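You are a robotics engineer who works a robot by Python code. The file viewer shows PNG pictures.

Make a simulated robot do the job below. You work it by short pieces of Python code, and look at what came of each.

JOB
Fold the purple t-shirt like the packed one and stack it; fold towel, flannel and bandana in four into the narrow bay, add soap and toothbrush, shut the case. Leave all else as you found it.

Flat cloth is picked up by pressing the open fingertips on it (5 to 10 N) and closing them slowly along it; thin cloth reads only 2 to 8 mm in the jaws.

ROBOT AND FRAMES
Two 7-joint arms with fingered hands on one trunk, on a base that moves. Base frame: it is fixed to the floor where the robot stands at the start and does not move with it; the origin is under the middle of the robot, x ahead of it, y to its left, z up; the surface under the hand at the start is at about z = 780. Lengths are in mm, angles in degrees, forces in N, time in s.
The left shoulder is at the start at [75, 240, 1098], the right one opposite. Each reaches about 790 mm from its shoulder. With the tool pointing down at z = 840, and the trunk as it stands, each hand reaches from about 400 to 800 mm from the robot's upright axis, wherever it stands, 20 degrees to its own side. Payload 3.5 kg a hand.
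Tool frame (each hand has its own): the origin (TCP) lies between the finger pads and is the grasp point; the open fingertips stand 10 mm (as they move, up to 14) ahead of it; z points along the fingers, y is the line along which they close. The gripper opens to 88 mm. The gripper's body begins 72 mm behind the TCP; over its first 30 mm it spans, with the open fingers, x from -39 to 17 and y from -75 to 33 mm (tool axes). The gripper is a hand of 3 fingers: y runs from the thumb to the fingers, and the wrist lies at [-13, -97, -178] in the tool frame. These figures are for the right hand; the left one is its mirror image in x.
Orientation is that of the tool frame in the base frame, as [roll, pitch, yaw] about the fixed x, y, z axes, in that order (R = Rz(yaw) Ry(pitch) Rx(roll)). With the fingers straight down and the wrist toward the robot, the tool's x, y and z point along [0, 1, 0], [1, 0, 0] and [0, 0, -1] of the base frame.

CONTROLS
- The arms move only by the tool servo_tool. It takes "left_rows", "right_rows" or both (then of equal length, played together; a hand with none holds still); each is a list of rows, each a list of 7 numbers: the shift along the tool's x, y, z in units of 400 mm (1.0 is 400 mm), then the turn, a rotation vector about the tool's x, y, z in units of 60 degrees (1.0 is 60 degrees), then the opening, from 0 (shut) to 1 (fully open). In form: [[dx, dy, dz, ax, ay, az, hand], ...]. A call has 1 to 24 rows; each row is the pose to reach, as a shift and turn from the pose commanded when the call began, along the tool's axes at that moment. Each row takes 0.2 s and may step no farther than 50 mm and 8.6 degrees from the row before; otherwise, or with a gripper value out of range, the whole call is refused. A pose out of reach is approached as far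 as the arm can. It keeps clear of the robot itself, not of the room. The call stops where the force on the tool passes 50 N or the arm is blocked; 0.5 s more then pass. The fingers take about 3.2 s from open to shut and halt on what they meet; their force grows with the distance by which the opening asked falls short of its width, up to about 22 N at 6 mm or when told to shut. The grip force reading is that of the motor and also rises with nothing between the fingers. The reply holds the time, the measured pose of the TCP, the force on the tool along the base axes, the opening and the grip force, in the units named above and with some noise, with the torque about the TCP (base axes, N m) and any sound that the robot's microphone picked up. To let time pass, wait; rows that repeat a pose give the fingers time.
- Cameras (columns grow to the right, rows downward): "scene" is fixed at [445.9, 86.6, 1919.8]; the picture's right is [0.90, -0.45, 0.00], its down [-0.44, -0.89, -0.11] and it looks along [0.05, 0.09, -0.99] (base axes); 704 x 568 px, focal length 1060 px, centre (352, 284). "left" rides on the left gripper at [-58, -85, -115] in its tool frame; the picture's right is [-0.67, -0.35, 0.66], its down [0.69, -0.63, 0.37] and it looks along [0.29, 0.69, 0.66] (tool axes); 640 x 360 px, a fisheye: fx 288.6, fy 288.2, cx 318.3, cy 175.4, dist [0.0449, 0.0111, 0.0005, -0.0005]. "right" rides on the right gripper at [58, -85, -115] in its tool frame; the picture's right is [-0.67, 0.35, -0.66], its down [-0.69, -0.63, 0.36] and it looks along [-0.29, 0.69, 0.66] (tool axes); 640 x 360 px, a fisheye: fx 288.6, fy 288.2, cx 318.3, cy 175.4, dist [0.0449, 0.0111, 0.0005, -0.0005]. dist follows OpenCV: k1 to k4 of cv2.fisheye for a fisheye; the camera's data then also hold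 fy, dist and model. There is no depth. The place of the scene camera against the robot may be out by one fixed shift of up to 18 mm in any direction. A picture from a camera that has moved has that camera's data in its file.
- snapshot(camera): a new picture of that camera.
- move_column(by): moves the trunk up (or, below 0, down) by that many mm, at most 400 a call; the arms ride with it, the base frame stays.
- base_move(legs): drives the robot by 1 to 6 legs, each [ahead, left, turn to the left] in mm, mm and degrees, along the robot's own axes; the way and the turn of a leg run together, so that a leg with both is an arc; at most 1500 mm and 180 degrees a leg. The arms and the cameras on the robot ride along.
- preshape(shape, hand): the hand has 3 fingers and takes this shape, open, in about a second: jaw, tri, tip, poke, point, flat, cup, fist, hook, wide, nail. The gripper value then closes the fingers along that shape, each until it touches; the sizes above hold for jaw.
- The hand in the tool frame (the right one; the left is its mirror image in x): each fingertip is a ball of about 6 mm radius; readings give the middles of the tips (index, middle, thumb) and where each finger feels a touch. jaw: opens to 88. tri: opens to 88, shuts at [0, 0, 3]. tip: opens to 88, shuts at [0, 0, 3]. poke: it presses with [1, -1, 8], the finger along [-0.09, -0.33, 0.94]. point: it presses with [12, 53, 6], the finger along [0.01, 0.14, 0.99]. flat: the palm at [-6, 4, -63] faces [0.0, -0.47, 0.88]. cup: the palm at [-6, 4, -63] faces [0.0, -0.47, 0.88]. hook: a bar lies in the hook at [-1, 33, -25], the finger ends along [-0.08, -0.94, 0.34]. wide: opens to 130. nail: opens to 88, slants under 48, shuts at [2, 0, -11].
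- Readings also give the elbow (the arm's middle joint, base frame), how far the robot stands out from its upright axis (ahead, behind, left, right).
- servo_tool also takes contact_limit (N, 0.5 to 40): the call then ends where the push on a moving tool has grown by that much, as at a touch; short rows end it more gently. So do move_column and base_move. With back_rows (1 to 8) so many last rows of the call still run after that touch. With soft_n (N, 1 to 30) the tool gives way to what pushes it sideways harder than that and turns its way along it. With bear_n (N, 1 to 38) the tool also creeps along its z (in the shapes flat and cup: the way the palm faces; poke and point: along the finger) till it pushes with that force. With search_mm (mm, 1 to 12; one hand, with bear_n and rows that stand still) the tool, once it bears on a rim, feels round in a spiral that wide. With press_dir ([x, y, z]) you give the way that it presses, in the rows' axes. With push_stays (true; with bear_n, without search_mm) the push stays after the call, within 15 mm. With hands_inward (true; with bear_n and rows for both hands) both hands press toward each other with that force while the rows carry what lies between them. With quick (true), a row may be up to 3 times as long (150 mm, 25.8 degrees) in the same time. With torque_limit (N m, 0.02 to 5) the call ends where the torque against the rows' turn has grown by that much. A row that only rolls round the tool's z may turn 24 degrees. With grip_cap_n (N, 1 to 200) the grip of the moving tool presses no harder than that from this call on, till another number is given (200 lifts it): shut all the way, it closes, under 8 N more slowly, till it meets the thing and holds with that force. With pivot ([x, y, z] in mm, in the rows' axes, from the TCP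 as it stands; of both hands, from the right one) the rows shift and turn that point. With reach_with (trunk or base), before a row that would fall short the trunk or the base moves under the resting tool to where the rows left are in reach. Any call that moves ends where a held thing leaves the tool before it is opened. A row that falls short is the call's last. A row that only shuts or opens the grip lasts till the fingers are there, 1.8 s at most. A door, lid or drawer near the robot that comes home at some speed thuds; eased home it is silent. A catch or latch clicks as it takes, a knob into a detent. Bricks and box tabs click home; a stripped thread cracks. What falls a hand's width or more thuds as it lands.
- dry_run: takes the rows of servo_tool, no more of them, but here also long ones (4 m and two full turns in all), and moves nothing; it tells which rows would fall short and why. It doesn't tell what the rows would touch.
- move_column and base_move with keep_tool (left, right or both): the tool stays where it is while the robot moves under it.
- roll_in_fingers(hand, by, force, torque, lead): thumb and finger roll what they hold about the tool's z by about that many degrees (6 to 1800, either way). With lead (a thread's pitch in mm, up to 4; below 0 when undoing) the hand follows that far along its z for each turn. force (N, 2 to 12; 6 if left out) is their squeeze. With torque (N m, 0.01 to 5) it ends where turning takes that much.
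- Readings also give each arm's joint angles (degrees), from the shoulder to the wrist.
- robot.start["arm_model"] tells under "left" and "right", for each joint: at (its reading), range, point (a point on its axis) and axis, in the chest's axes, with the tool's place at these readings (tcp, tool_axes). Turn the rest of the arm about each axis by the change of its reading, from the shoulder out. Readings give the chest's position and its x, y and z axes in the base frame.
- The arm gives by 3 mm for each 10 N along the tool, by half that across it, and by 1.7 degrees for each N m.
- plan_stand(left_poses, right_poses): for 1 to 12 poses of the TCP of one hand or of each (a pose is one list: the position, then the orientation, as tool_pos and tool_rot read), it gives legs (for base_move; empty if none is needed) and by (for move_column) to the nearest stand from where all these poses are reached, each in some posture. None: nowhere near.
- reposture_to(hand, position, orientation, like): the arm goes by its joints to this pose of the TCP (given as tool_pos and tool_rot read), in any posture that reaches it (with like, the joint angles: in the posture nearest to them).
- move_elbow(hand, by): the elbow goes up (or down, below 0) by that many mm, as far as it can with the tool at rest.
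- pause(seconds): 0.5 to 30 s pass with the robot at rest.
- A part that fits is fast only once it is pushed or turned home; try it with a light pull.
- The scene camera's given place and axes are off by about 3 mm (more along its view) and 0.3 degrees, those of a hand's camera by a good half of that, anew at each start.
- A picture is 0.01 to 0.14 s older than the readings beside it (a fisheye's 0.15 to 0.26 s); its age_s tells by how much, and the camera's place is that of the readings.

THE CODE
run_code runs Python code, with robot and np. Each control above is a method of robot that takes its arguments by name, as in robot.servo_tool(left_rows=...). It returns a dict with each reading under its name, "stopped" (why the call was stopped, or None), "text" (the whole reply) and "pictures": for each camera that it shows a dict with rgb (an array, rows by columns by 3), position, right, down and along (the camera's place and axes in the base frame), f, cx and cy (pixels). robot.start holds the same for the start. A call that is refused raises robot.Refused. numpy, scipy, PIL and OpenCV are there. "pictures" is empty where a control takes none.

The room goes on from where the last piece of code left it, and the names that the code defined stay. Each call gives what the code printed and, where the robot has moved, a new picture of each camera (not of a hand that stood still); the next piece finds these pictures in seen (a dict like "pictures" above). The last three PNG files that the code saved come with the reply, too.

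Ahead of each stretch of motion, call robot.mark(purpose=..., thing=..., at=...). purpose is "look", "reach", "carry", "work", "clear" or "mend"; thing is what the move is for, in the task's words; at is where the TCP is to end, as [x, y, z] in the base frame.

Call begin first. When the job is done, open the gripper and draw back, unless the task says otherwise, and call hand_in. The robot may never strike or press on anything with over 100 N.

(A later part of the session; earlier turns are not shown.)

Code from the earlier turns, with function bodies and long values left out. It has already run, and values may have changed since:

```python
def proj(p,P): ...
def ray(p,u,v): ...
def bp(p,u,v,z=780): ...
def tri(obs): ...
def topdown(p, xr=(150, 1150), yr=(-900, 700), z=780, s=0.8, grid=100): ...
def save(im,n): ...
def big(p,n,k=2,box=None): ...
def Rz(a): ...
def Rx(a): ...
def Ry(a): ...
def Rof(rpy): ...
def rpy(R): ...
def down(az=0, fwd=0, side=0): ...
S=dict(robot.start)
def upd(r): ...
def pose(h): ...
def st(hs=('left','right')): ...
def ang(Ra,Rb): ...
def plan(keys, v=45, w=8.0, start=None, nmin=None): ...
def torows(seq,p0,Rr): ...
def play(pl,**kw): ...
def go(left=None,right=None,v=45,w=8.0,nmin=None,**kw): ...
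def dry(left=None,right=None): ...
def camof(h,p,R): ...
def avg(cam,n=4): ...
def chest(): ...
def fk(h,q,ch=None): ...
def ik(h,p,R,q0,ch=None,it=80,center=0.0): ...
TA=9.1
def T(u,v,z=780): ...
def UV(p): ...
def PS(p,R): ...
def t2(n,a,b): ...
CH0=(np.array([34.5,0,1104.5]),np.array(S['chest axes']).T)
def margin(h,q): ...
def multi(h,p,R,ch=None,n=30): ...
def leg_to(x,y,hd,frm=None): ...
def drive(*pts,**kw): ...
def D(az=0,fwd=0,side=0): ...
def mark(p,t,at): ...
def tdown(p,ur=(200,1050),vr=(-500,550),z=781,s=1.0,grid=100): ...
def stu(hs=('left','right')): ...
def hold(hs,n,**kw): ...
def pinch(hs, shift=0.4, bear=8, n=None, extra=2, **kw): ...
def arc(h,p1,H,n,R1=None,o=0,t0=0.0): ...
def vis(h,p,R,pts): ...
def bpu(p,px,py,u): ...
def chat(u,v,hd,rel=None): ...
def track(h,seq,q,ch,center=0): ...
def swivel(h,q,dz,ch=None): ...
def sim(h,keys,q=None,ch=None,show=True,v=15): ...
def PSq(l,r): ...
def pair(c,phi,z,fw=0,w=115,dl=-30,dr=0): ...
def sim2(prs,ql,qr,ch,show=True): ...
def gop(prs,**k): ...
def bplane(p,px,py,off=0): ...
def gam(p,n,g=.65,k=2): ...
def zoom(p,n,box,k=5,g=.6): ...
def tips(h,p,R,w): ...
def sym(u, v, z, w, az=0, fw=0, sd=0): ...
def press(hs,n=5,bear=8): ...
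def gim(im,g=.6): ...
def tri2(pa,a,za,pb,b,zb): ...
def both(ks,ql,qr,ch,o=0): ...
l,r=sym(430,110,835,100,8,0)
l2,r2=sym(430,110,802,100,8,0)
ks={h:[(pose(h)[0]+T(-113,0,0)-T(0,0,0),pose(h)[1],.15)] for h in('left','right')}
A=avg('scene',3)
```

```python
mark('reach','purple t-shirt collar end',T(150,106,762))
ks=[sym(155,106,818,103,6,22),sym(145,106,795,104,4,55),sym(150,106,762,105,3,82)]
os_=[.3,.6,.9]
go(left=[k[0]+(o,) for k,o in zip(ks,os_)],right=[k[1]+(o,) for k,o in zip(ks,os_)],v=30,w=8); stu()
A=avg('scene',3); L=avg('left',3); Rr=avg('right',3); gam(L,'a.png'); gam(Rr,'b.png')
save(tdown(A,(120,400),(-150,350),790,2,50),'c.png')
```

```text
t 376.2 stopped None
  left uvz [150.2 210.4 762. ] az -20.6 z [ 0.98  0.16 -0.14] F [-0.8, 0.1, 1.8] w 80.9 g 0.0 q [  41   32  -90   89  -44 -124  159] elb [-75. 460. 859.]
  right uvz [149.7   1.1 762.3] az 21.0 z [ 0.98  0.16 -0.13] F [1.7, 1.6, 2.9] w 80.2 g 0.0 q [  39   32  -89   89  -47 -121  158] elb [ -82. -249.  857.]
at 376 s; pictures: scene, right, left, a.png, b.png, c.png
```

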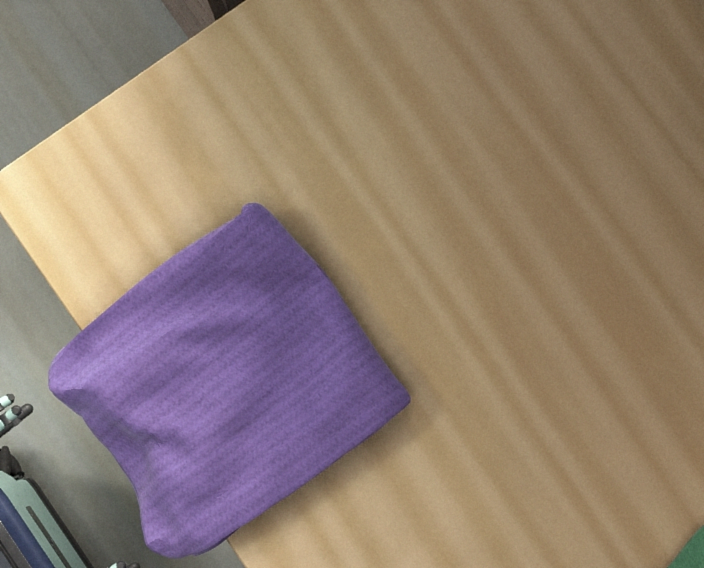

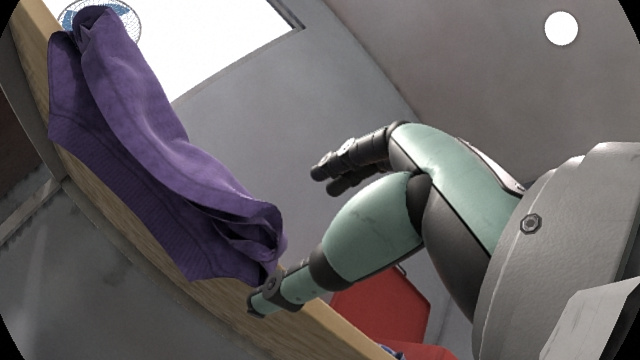

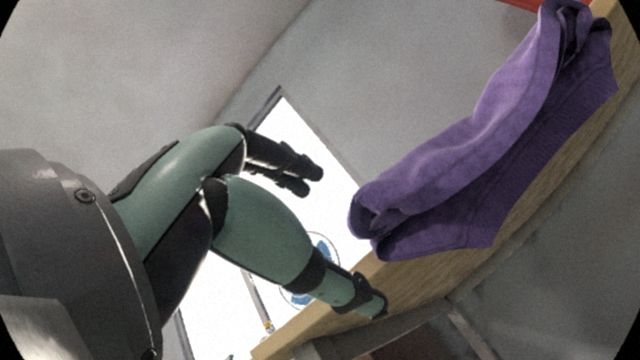

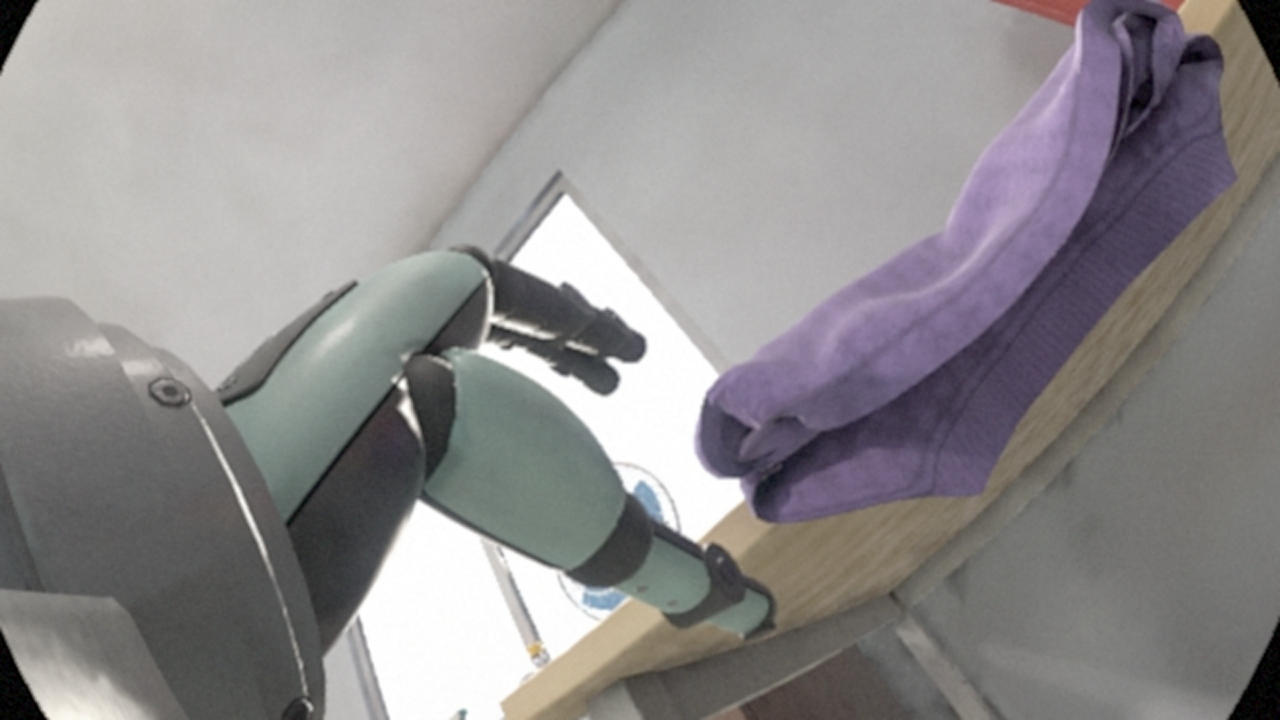

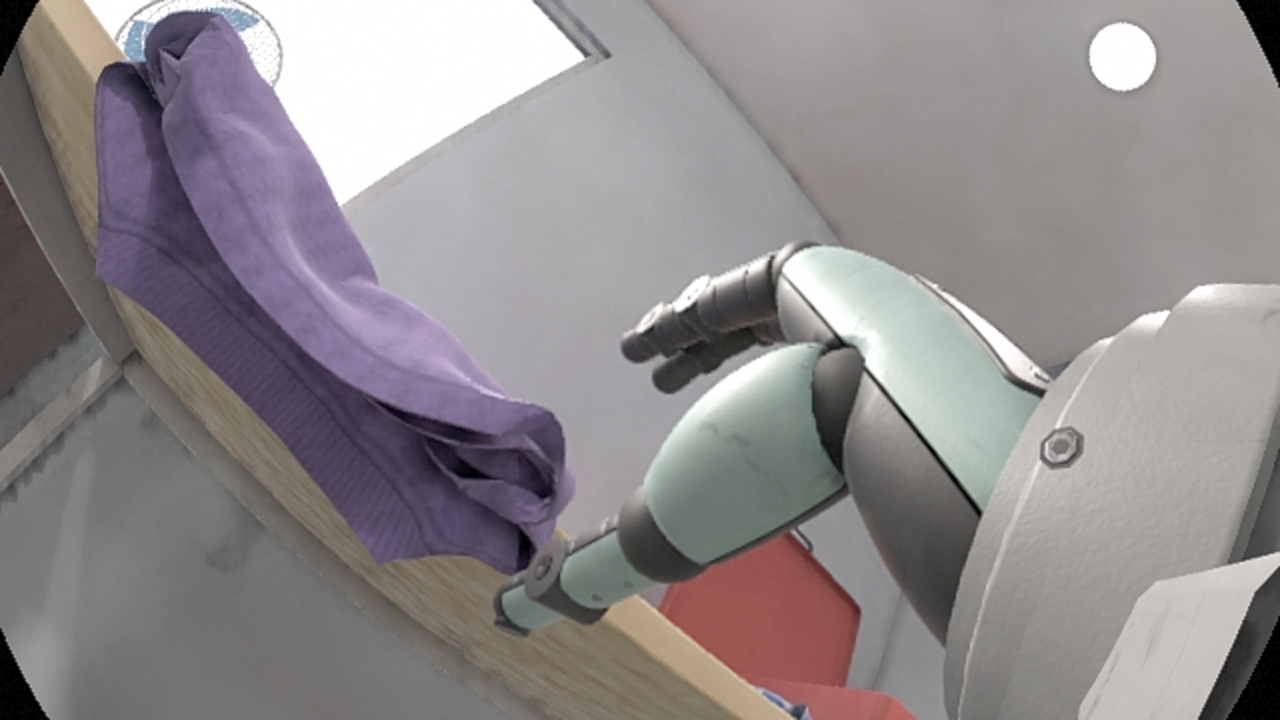

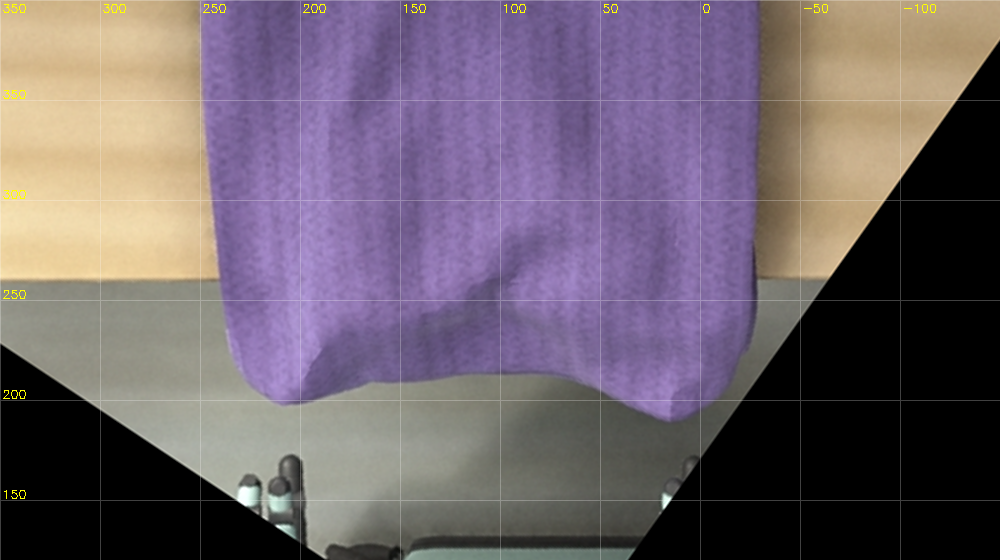

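```python
for n,a,b in [('Lsh',(762,518),(103,68)),('Lcol',(978,494),(97,274)),('Lcolseam',(935,494),(99,232)),('Rcol',(1235,178),(383,562)),('Rcolseam',(1222,135),(425,555)),('Rsh',(1221,56),(517,572)),('Lhem',(708,400),(218,16)),('Lhem2',(742,440),(178,62)),('Rhem',(1118,18),(548,452))]:
    X,res=tri([(L,a[0]/2,a[1]/2),(Rr,b[0]/2,b[1]/2)]); print(n,UV(X).round(),res)
# table edge in the hand cameras: intersect with z=780
for p,pts in((L,[(745,502),(505,700),(1185,10)]),(Rr,[(560,530),(640,597),(120,58)])):
    for a in pts: print(UV(bp(p,a[0]/2,a[1]/2,780)).round())
```

```text
Lsh [221. 222. 754.] [0.7 0.7]
Lcol [241. 160. 711.] [0.6 0.6]
Lcolseam [237. 171. 721.] [0.1 0.1]
Rcol [226.  16. 712.] [0.8 0.8]
Rcolseam [221.   7. 723.] [0.3 0.3]
Rsh [217. -22. 739.] [0.4 0.4]
Lhem [202. 206. 795.] [0.9 0.9]
Lhem2 [223. 210. 782.] [0.7 0.7]
Rhem [196.   2. 772.] [1. 1.]
[268. 239. 780.]
[267. 438. 780.]
[271. -89. 780.]
[263. -46. 780.]
[ 261. -102.  780.]
[269. 263. 780.]
at 376 s; pictures: none, as the robot has not moved
```

```python
l,r=sym(0,0,0,0,3,82); RL,RR=l[1],r[1]
mark('reach','purple t-shirt collar end',T(245,104,789))
go(left=[(T(180,211,777),RL,1),(T(245,211,775),RL,1)],right=[(T(180,-4,765),RR,1),(T(247,-4,764),RR,1)],v=[15,15]); stu()
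L=avg('left',2); Rr=avg('right',2); gam(L,'a.png'); gam(Rr,'b.png')
```

```text
t 378.3 stopped None
  left uvz [245.3 211.6 774.7] az -20.5 z [ 0.98  0.15 -0.14] F [-1.3, -0.7, 6.2] w 85.3 g 0.1 q [  50   30  -88   78  -41 -112  162] elb [-32. 441. 883.]
  right uvz [247.1  -4.5 763.3] az 19.6 z [ 0.98  0.16 -0.14] F [0.3, 1.3, 3.1] w 87.0 g 0.0 q [  48   30  -86   75  -44 -110  163] elb [ -40. -226.  876.]
at 378 s; pictures: scene, right, left, a.png, b.png
```

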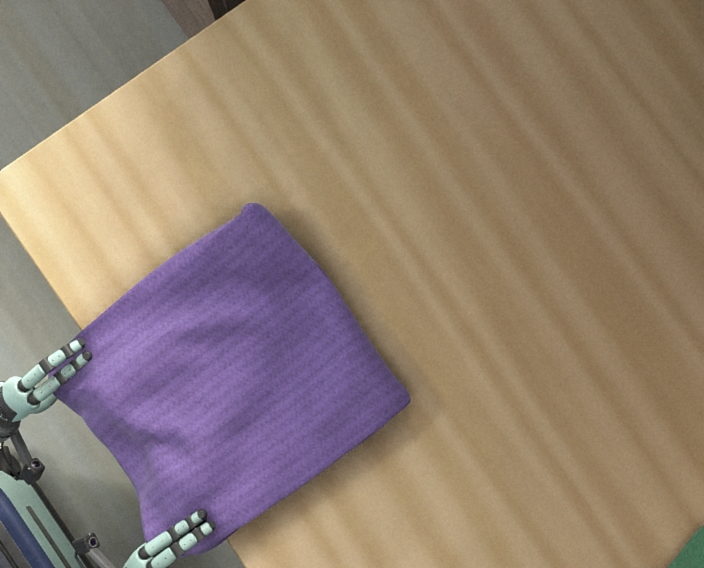

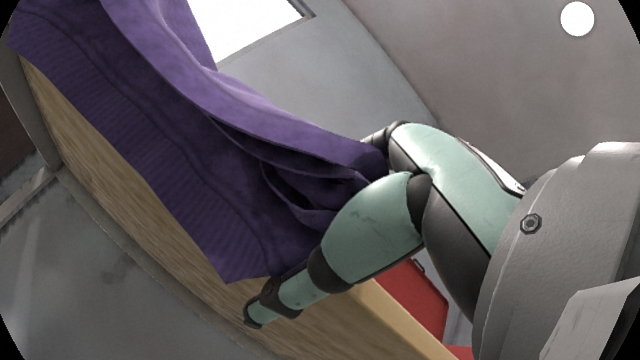

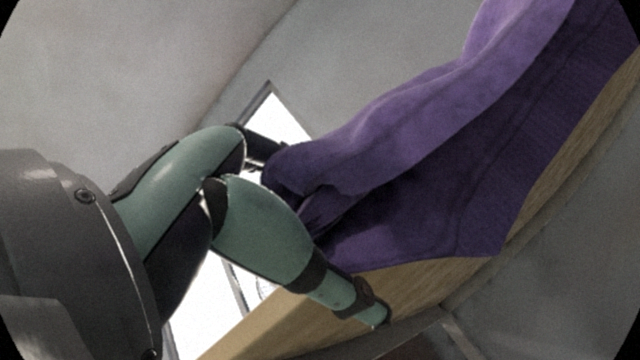

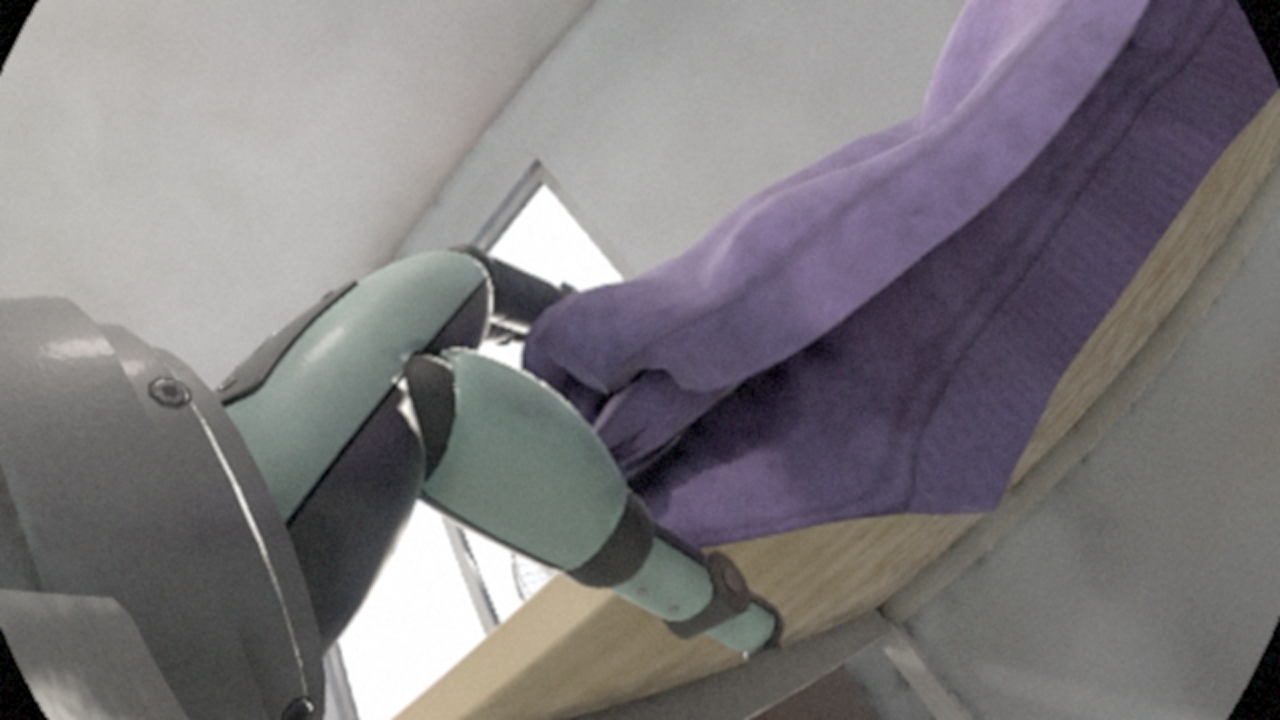

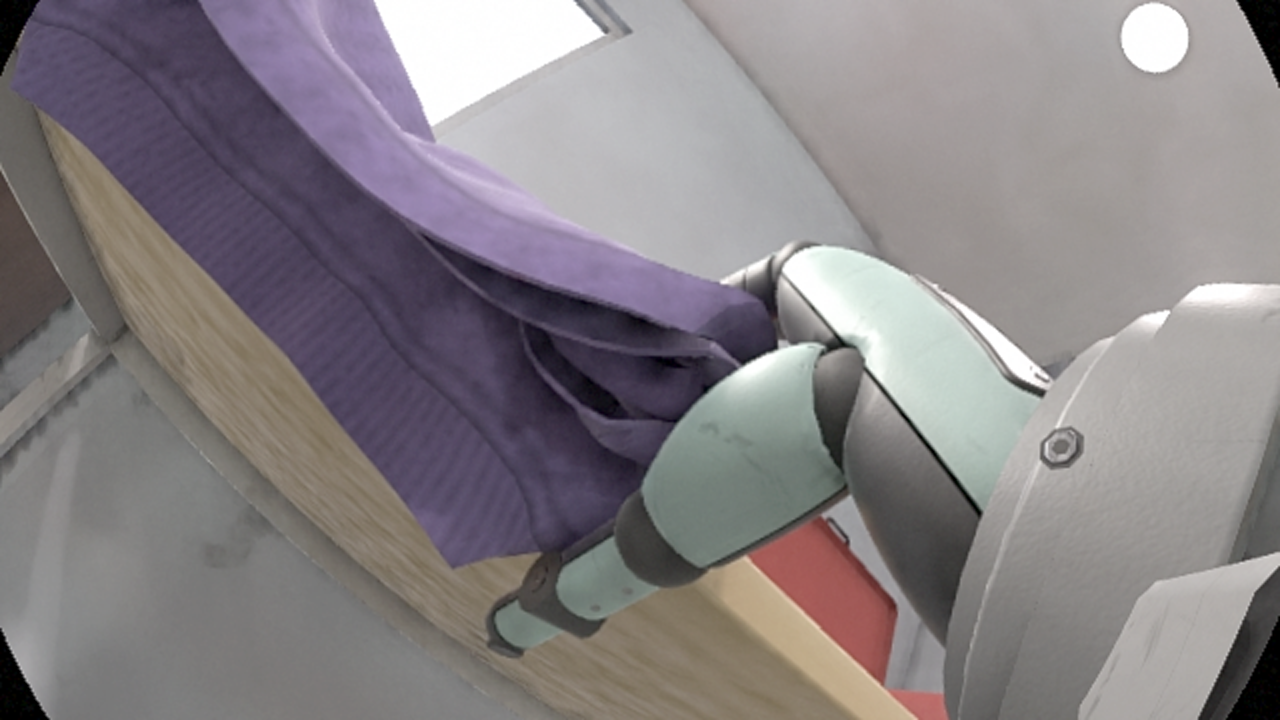

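```python
go(left=[(T(245,211,792),RL,.45),(T(245,211,790),RL,0)],right=[(T(247,-4,792),RR,.45),(T(247,-4,790),RR,0)],nmin=[9,8]); hold(['left','right'],2); stu()
mark('carry','purple t-shirt',T(300,104,900))
ks=[sym(252,104,825,107.5,3,78),sym(290,104,900,108,2,60)]
gop(ks,v=20); stu()
```

```text
t 385.1 stopped None
  left uvz [244.5 210.6 790.7] az -19.9 z [ 0.98  0.16 -0.14] F [-1.9, -0.5, 3.4] w 4.4 g 21.9 q [  50   32  -87   83  -40 -112  159] elb [-28. 448. 889.]
  right uvz [247.3  -3.4 790.1] az 22.1 z [ 0.98  0.16 -0.14] F [1.6, 0.4, 3.4] w 7.5 g 22.3 q [  49   33  -85   82  -43 -109  158] elb [ -35. -238.  887.]
t 386.9 stopped None
  left uvz [290.2 211.9 899.4] az -4.4 z [ 0.85  0.14 -0.5 ] F [0.4, -0.1, 1.9] w 3.4 g 22.1 q [ 67  47 -80 112  -7 -99 133] elb [ 19. 495. 990.]
  right uvz [290.4  -4.5 899.5] az 3.4 z [ 0.86  0.14 -0.5 ] F [0.6, 2.1, 1.3] w 7.5 g 21.8 q [ 64  48 -78 112  -9 -96 132] elb [   9. -287.  982.]
at 387 s; pictures: scene, right, left
```

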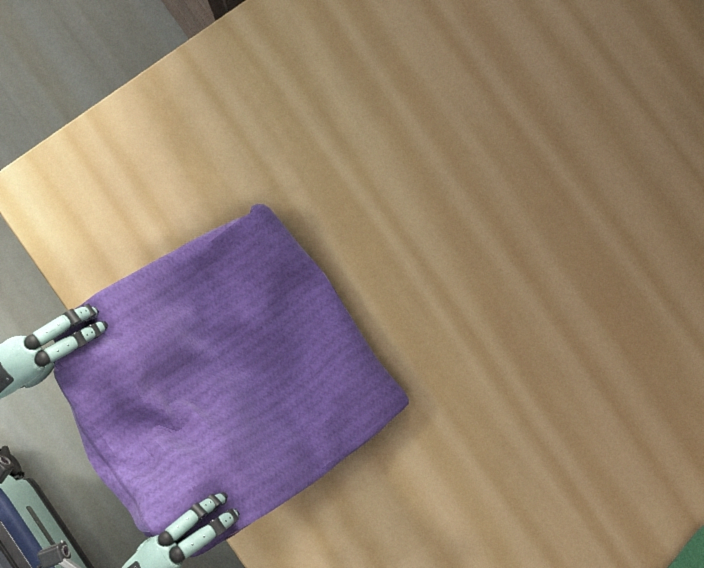

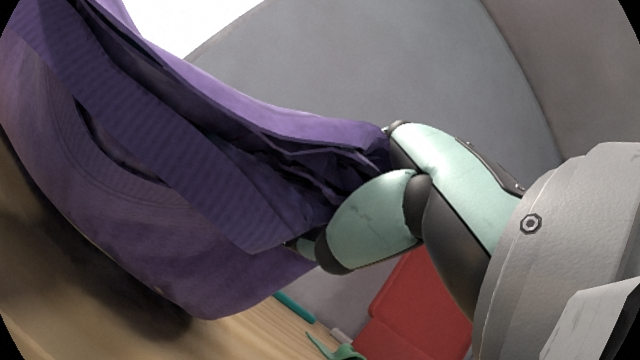

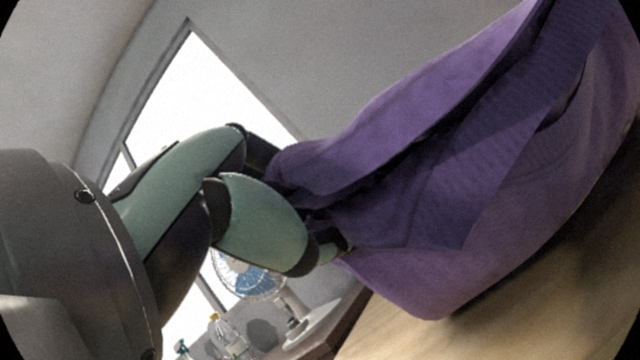

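```python
def relpose(pr,frm,to):
    # pose pr given for a base at frm (u,v,hd) -> same arm pose with the base at 'to'
    Rr_=Rz(to[2]-frm[2]); return (T(to[0],to[1],0)+Rr_@(pr[0]-T(frm[0],frm[1],0)),Rr_@pr[1])
def baseuv():
    b=S['robot x, y, heading']; p=UV([b[0],b[1],0]); return (p[0],p[1],b[2]-TA)
def pr2(u,z,fw,dl,dr,vc=-906,w=108):
    Tl=Rz(TA)@Ry(-fw)@Rz(-TA)
    return (T(u,vc+w,z),Tl@D(dl)),(T(u,vc-w,z),Tl@D(dr))
B0=baseuv(); print(B0)
for B1 in [(73,-595,-16),(90,-600,-22)]:
    print('BASE',B1)
    k0=pr2(385,1190,10,-30,-10)
    ks=[sym(360,104,1020,108,2,35),tuple(relpose(p,B1,B0) for p in k0)]
    ql,qr=both(ks,S['left_joint angles'],S['right_joint angles'],None)
    c=chat(*B1,CH0)
    ql,qr=both([pr2(390,1075,5,-30,-10),pr2(530,945,-8,-25,-10),pr2(662,825,-20,-20,-8)],ql,qr,c)
```

```text
(np.float64(-313.3), np.float64(105.5), 0.0)
BASE (73, -595, -16)
  left [ 360.  212. 1020.] q [ 90.  53. -70. 103.  43. -82. 105.] err 0 elb [  50.  485. 1112.] minz 1002 wr [ 179.  228. 1110.]
  left [  43.   -4. 1190.] q [ 141.   29.  -65.  103.  130. -123.  133.] err 0 elb [   3.  299. 1326.] minz 1117 wr [ -77.   24. 1352.]
  right [ 360.   -4. 1020.] q [ 88.  53. -67. 103.  43. -82. 103.] err 0 elb [  48. -276. 1103.] minz 993 wr [ 179.  -20. 1110.]
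  right [ 102. -211. 1190.] q [104. 114. -49. 124. 130. -90.  65.] err 0 elb [-213. -411. 1217.] minz 1109 wr [ -21. -242. 1348.]
  left [ 390. -798. 1075.] q [ 127.   26.  -70.  114.  116. -117.  141.] err 0 elb [ 469. -509. 1265.] minz 1265 wr [ 297. -738. 1246.]
  left [ 530. -798.  945.] q [  97.   29.  -69.   99.   94. -103.  114.] err 0 elb [ 522. -463. 1115.] minz 1115 wr [ 473. -746. 1133.]
  left [ 662. -798.  825.] q [ 87.  17. -64.  51.  89. -84.  74.] err 0 elb [ 501. -503. 1042.] minz 1042 wr [ 641. -753. 1022.]
  right [  390. -1014.  1075.] q [ 93. 117. -61. 136. 111. -70.  64.] err 0 elb [   12. -1118.  1218.] minz 1218 wr [  277. -1010.  1244.]
  right [  530. -1014.   945.] q [ 86.  80. -71. 107.  97. -77.  67.] err 0 elb [  198. -1130.  1153.] minz 1153 wr [  458. -1009.  1134.]
  right [  662. -1014.   825.] q [ 86.  40. -73.  44. 103. -77.  37.] err 0 elb [  347. -1013.  1070.] minz 1070 wr [  631. -1013.  1025.]
BASE (90, -600, -22)
  left [ 360.  212. 1020.] q [ 90.  53. -70. 103.  43. -82. 105.] err 0 elb [  50.  485. 1112.] minz 1002 wr [ 179.  228. 1110.]
  left [  34.   32. 1190.] q [ 144.   34.  -67.  108.  136. -125.  141.] err 0 elb [  -9.  324. 1341.] minz 1117 wr [ -88.   47. 1352.]
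  right [ 360.   -4. 1020.] q [ 88.  53. -67. 103.  43. -82. 103.] err 0 elb [  48. -276. 1103.] minz 993 wr [ 179.  -20. 1110.]
  right [ 115. -168. 1190.] q [106. 106. -50. 124. 129. -90.  67.] err 0 elb [-172. -406. 1219.] minz 1110 wr [  -4. -212. 1348.]
  left [ 390. -798. 1075.] q [ 130.   31.  -72.  121.  122. -118.  149.] err 0 elb [ 494. -533. 1283.] minz 1283 wr [ 297. -738. 1246.]
  left [ 530. -798.  945.] q [  96.   37.  -70.  109.   96. -107.  124.] err 0 elb [ 562. -472. 1122.] minz 1122 wr [ 473. -746. 1133.]
  left [ 662. -798.  825.] q [ 82.  30. -65.  70.  88. -87.  87.] err 0 elb [ 550. -481. 1038.] minz 1038 wr [ 641. -753. 1022.]
  right [  390. -1014.  1075.] q [ 93. 108. -58. 135. 110. -73.  67.] err 0 elb [   18. -1130.  1212.] minz 1212 wr [  277. -1010.  1244.]
  right [  530. -1014.   945.] q [ 88.  71. -70. 105.  97. -80.  68.] err 0 elb [  199. -1134.  1142.] minz 1142 wr [  458. -1009.  1134.]
  right [  662. -1014.   825.] q [ 88.  31. -71.  39. 101. -78.  35.] err 0 elb [  346. -1004.  1065.] minz 1065 wr [  631. -1013.  1025.]
at 387 s; pictures: none, as the robot has not moved
```

```python
B1=(73,-595,-16)
k0=pr2(385,1185,8,-25,-10)
mark('carry','purple t-shirt',T(385,-906,1185))
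ks=[sym(355,104,1020,108,2,35),sym(340,90,1100,108,3,20),tuple(relpose(p,B1,B0) for p in k0)]
gop(ks,v=[28,28,32]); stu()
```

```text
t 392.2 stopped None
  left uvz [  40.7   -4.3 1184.6] az -9.1 z [ 0.13  0.06 -0.99] F [0.5, -1.7, 2.4] w 2.0 g 21.7 q [ 147   30  -72  102  132 -117  135] elb [ -20.  300. 1347.]
  right uvz [ 100.8 -210.3 1187.1] az 5.6 z [ 0.12  0.05 -0.99] F [1.5, 1.1, 0.7] w 6.8 g 21.7 q [102 112 -46 123 132 -94  67] elb [-206. -408. 1218.]
at 392 s; pictures: scene, right, left
```

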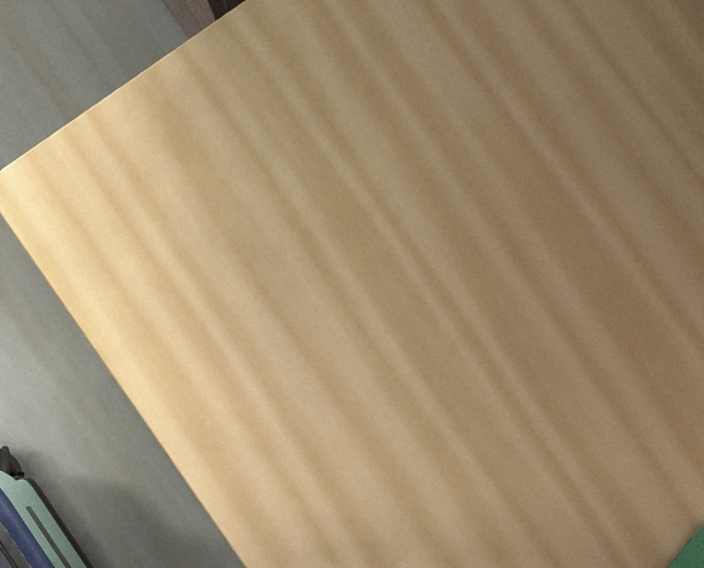

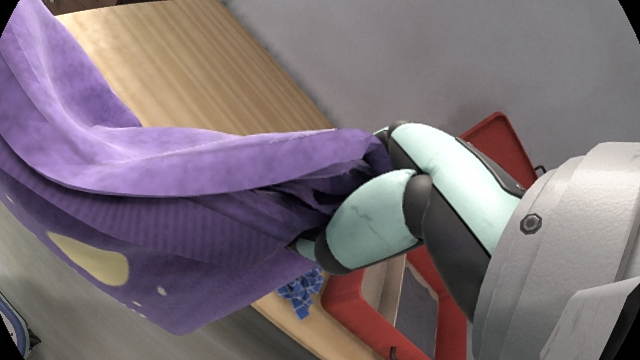

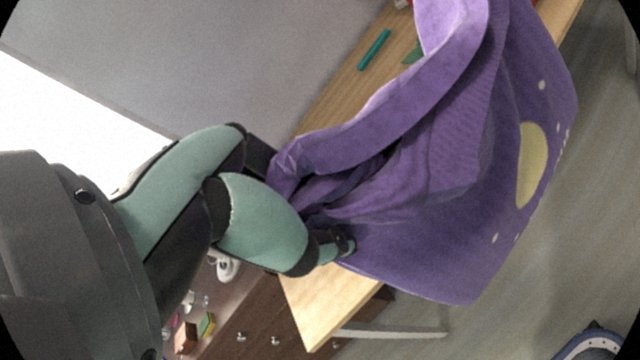

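```python
L=avg('left',4); Rr=avg('right',4); gam(L,'a.png',.8); gam(Rr,'b.png',.8)
X,res=tri([(L,578,110),(Rr,183,335)]); print(UV(X).round(),res)
X,res=tri([(L,542,85),(Rr,162,291)]); print(UV(X).round(),res)
```

```text
[  81. -257.  921.] [0.6 0.6]
[  64. -188. 1063.] [0.3 0.3]
at 395 s; pictures: a.png, b.png
```

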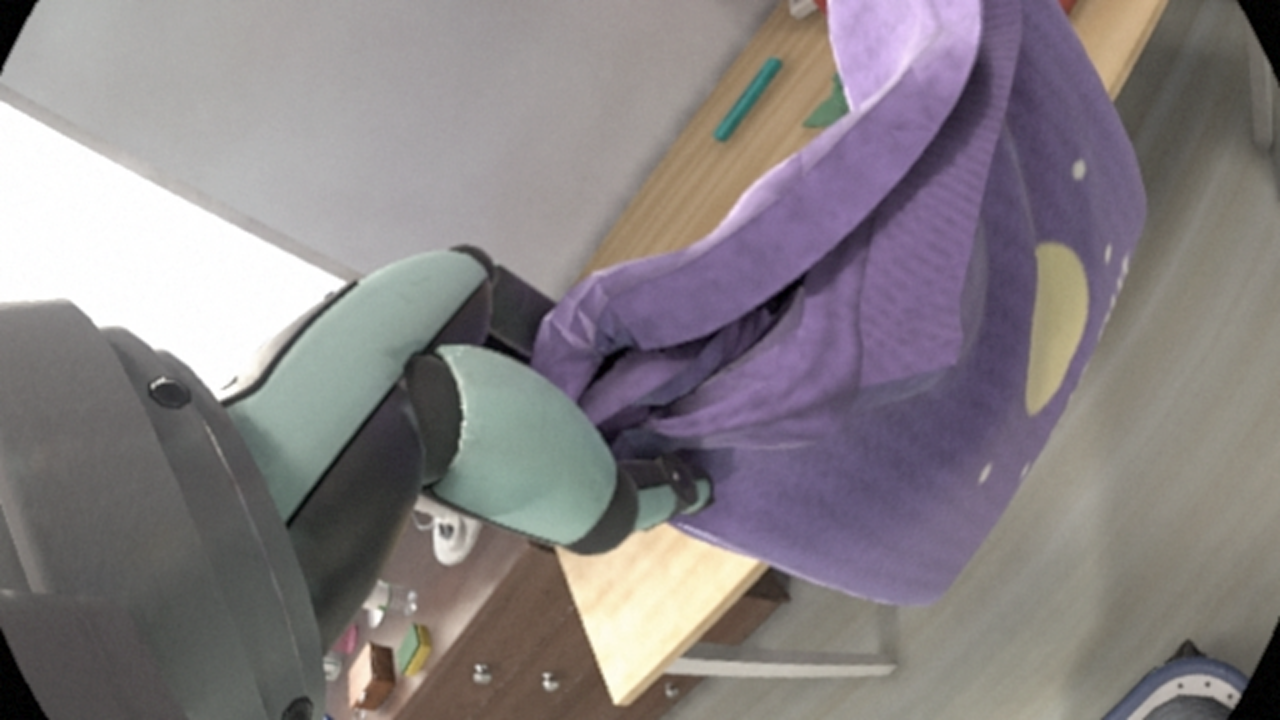

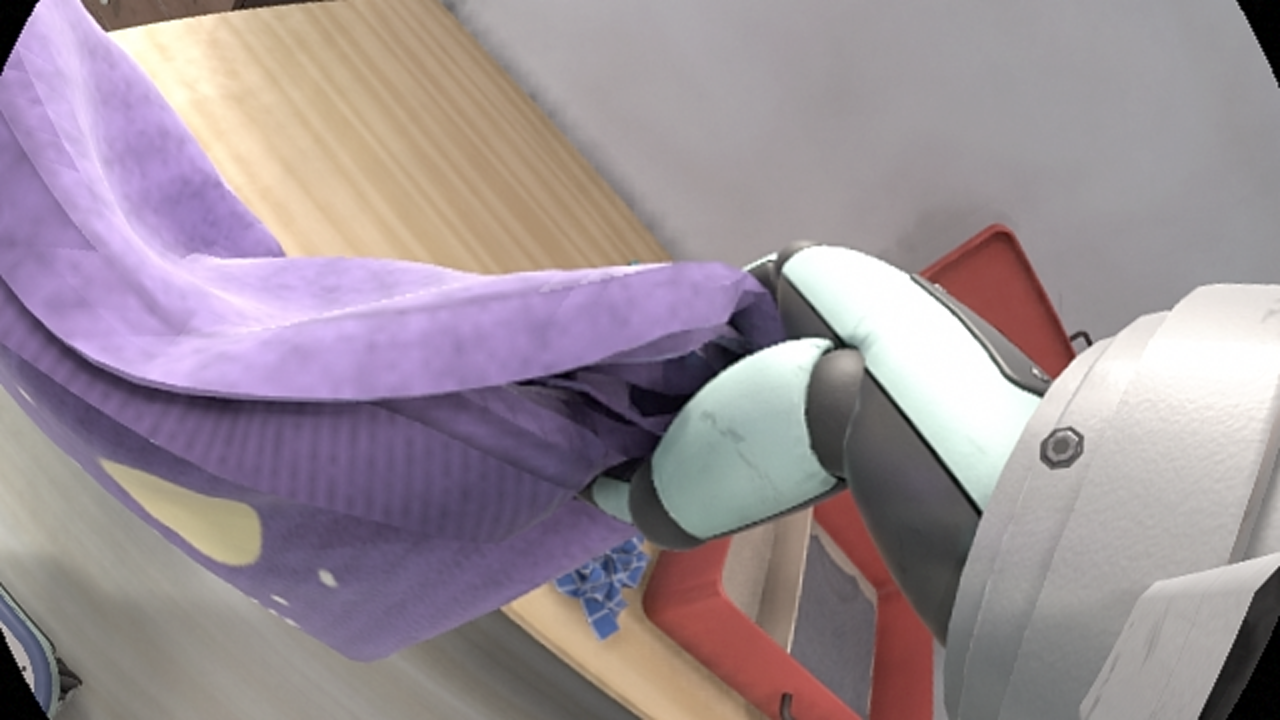

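```python
drive((73,-595,-16)); stu()
L=avg('left',4); Rr=avg('right',4); gam(L,'a.png',.8); gam(Rr,'b.png',.8)
```

```text
base uv [  74.3 -624.9] -16.8 None
t 399.8 stopped None
  left uvz [ 374.2 -837.6 1184.3] az -25.9 z [ 0.14  0.02 -0.99] F [-1.1, -1.9, 3.1] w 2.0 g 22.2 q [ 147   30  -72  102  132 -117  135] elb [ 404. -528. 1347.]
  right uvz [  372.4 -1052.6  1186.5] az -11.2 z [ 0.13  0.02 -0.99] F [1.5, -0.1, 0.2] w 6.8 g 22.3 q [102 112 -46 123 133 -94  67] elb [   21. -1153.  1218.]
at 400 s; pictures: scene, right, left, a.png, b.png
```

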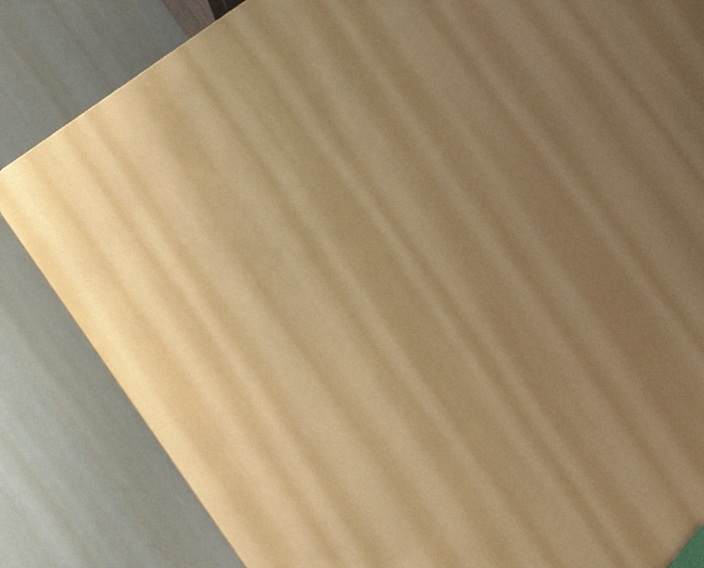

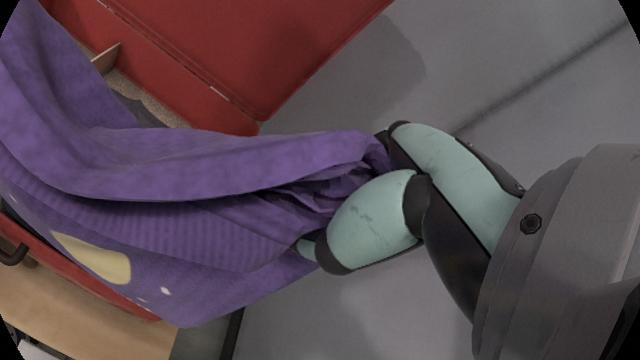

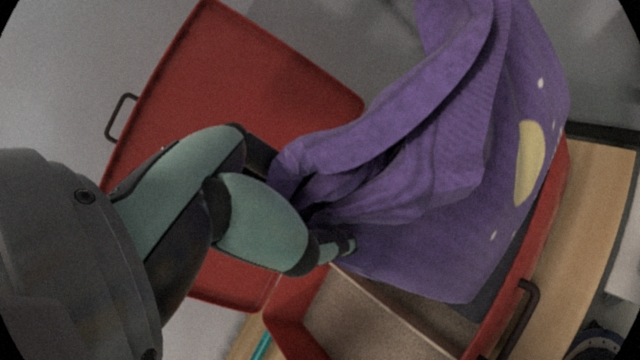

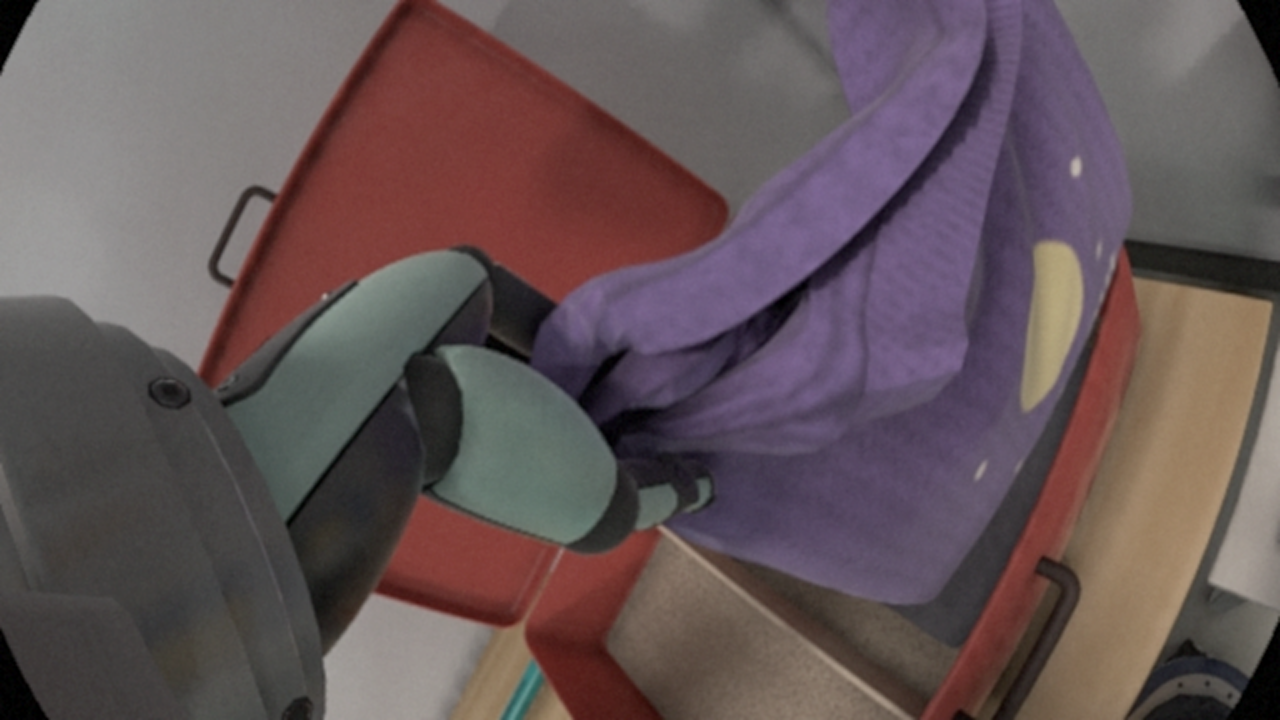

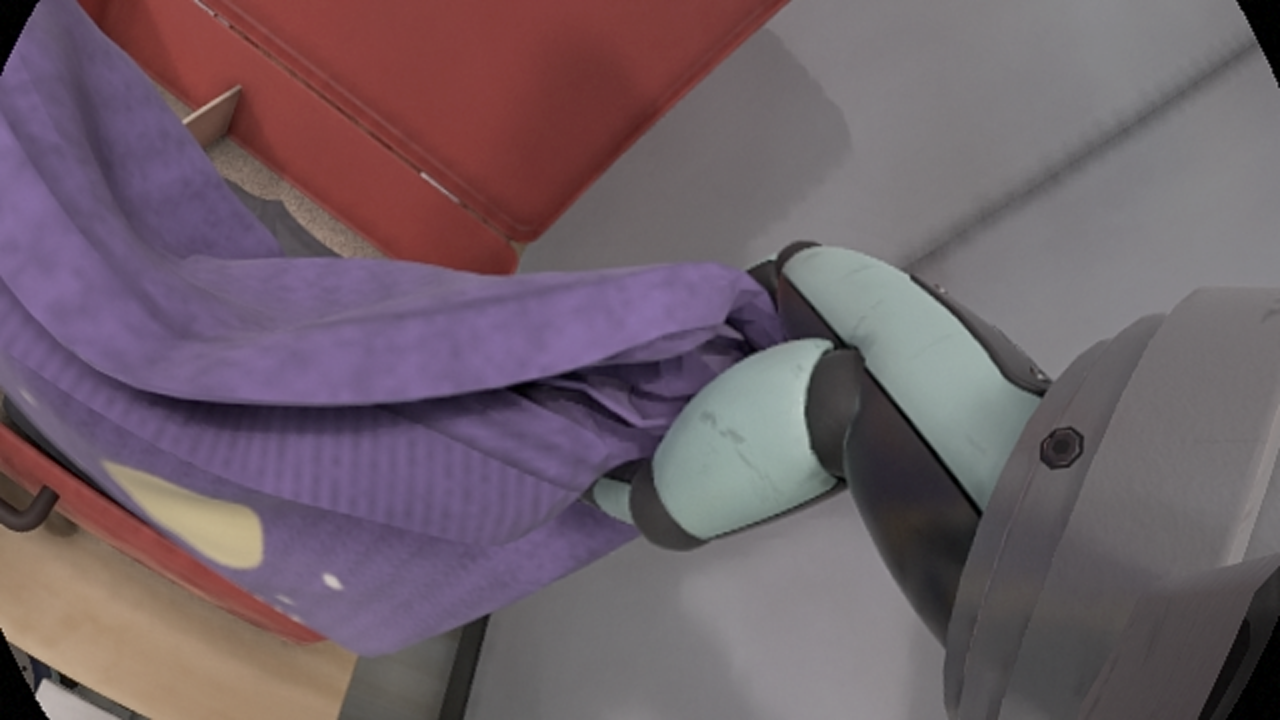

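```python
X,res=tri([(L,1130/2,215/2),(Rr,372/2,655/2)]); print('bottom right',UV(X).round(),res)
print('bottom left',UV(bp(L,925/2,602/2,921)).round())
print('packed near-left corner',UV(bp(L,958/2,645/2,800)).round())
print('rim inner front',[UV(bp(L,a/2,b/2,885)).round() for a,b in((925,712),(1010,550),(1085,360))])
print('divider',[UV(bp(L,a/2,b/2,850)).round() for a,b in((665,528),(910,715))],UV(bp(Rr,240/2,88/2,850)).round())
print('collar tip',UV(bp(Rr,282/2,200/2,800)).round())
save(gim(tdown(L,(250,820),(-1150,-500),885,1.4,50),.8),'a.png')
```

```text
bottom right [  353. -1088.   927.] [3.2 3.2]
bottom left [ 393. -808.  921.]
packed near-left corner [ 395. -777.  800.]
rim inner front [array([ 367., -741.,  885.]), array([ 370., -860.,  885.]), array([ 371., -997.,  885.])]
divider [array([ 709., -721.,  850.]), array([ 385., -723.,  850.])] [ 778. -723.  850.]
collar tip [ 732. -838.  800.]
at 400 s; pictures: a.png
```

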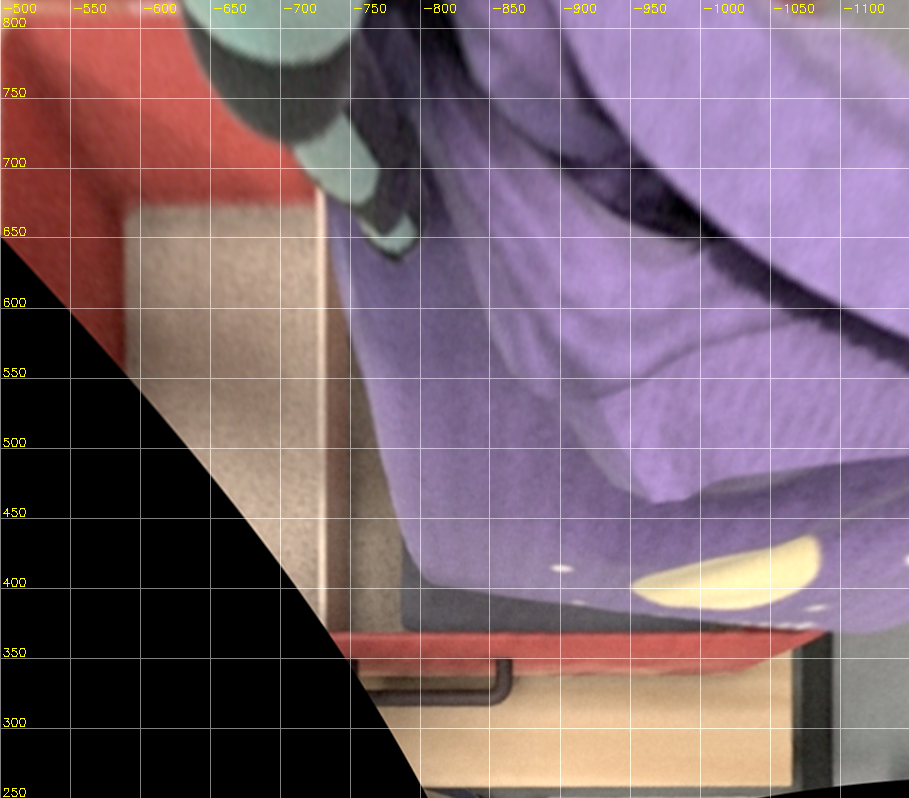

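```python
ks=[pr2(400,1175,5,-15,5,-907,110),pr2(398,1085,3,-15,5,-907,110),pr2(530,950,-12,-12,4,-907,110),pr2(664,826,-28,-10,3,-907,110),pr2(720,835,-20,-10,3,-907,110),pr2(700,960,0,-10,3,-907,110)]
both(ks,S['left_joint angles'],S['right_joint angles'],None)
```

```text
left [ 400. -797. 1175.] q [ 147.   37.  -76.  107.  137. -117.  142.] err 0 elb [ 412. -498. 1352.] minz 1349 wr [ 294. -760. 1344.]
  left [ 398. -797. 1085.] q [ 140.   34.  -80.  117.  126. -110.  150.] err 0 elb [ 440. -517. 1318.] minz 1318 wr [ 298. -759. 1258.]
  left [ 530. -797.  950.] q [ 108.   37.  -80.  102.  105. -100.  127.] err 0 elb [ 520. -482. 1172.] minz 1172 wr [ 477. -764. 1143.]
  left [ 664. -797.  826.] q [ 92.  22. -74.  50. 105. -88.  82.] err 0 elb [ 512. -528. 1064.] minz 1064 wr [ 665. -768. 1027.]
  left [ 720. -797.  835.] q [ 94.  17. -74.  35.  99. -81.  70.] err 0 elb [ 502. -557. 1069.] minz 1065 wr [ 693. -768. 1034.]
  left [ 700. -797.  960.] q [104.  34. -79.  74.  89. -89. 101.] err 0 elb [ 522. -493. 1147.] minz 1077 wr [ 607. -768. 1138.]
  right [  400. -1017.  1175.] q [101. 103. -47. 120. 134. -91.  55.] err 0 elb [   67. -1166.  1214.] minz 1214 wr [  289. -1038.  1344.]
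  right [  398. -1017.  1085.] q [ 91. 109. -53. 131. 121. -73.  50.] err 0 elb [   40. -1165.  1207.] minz 1207 wr [  293. -1038.  1258.]
  right [  530. -1017.   950.] q [ 86.  74. -65. 102. 108. -81.  52.] err 0 elb [  213. -1159.  1134.] minz 1134 wr [  473. -1036.  1144.]
  right [  664. -1017.   826.] q [ 93.  19. -66.   6. 111. -88.  11.] err 6 elb [ 376. -976. 1064.] minz 1064 wr [  655. -1033.  1028.]
  right [  720. -1017.   835.] q [ 93.  18. -65.   6. 107. -76.   6.] err 29 elb [ 377. -973. 1065.] minz 1065 wr [  657. -1025.  1030.]
  right [  700. -1017.   960.] q [102.  22. -10.   5.  63. -82.   2.] err 39 elb [ 381. -962. 1145.] minz 1078 wr [  654. -1052.  1149.]
at 400 s; pictures: none, as the robot has not moved
```

```python
mark('carry','purple t-shirt',T(662,-907,828))
gop([pr2(400,1178,5,-15,5,-907,110),pr2(398,1088,3,-15,5,-907,110)],v=[15,20]); stu()
L=avg('left',3); Rr=avg('right',3); gam(L,'a.png',.8); gam(Rr,'b.png',.8)
```

```text
t 403.5 stopped None
  left uvz [ 400.  -796.  1087.1] az -15.1 z [ 0.06  0.01 -1.  ] F [-1.4, -0.1, 2.0] w 2.0 g 22.1 q [ 140   34  -80  117  127 -110  150] elb [ 439. -512. 1321.]
  right uvz [  399.2 -1016.3  1088.1] az 4.8 z [ 0.05  0.01 -1.  ] F [1.5, -0.2, 0.4] w 6.8 g 22.3 q [ 90 110 -52 131 122 -73  50] elb [   38. -1160.  1210.]
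at 404 s; pictures: scene, right, left, a.png, b.png
```

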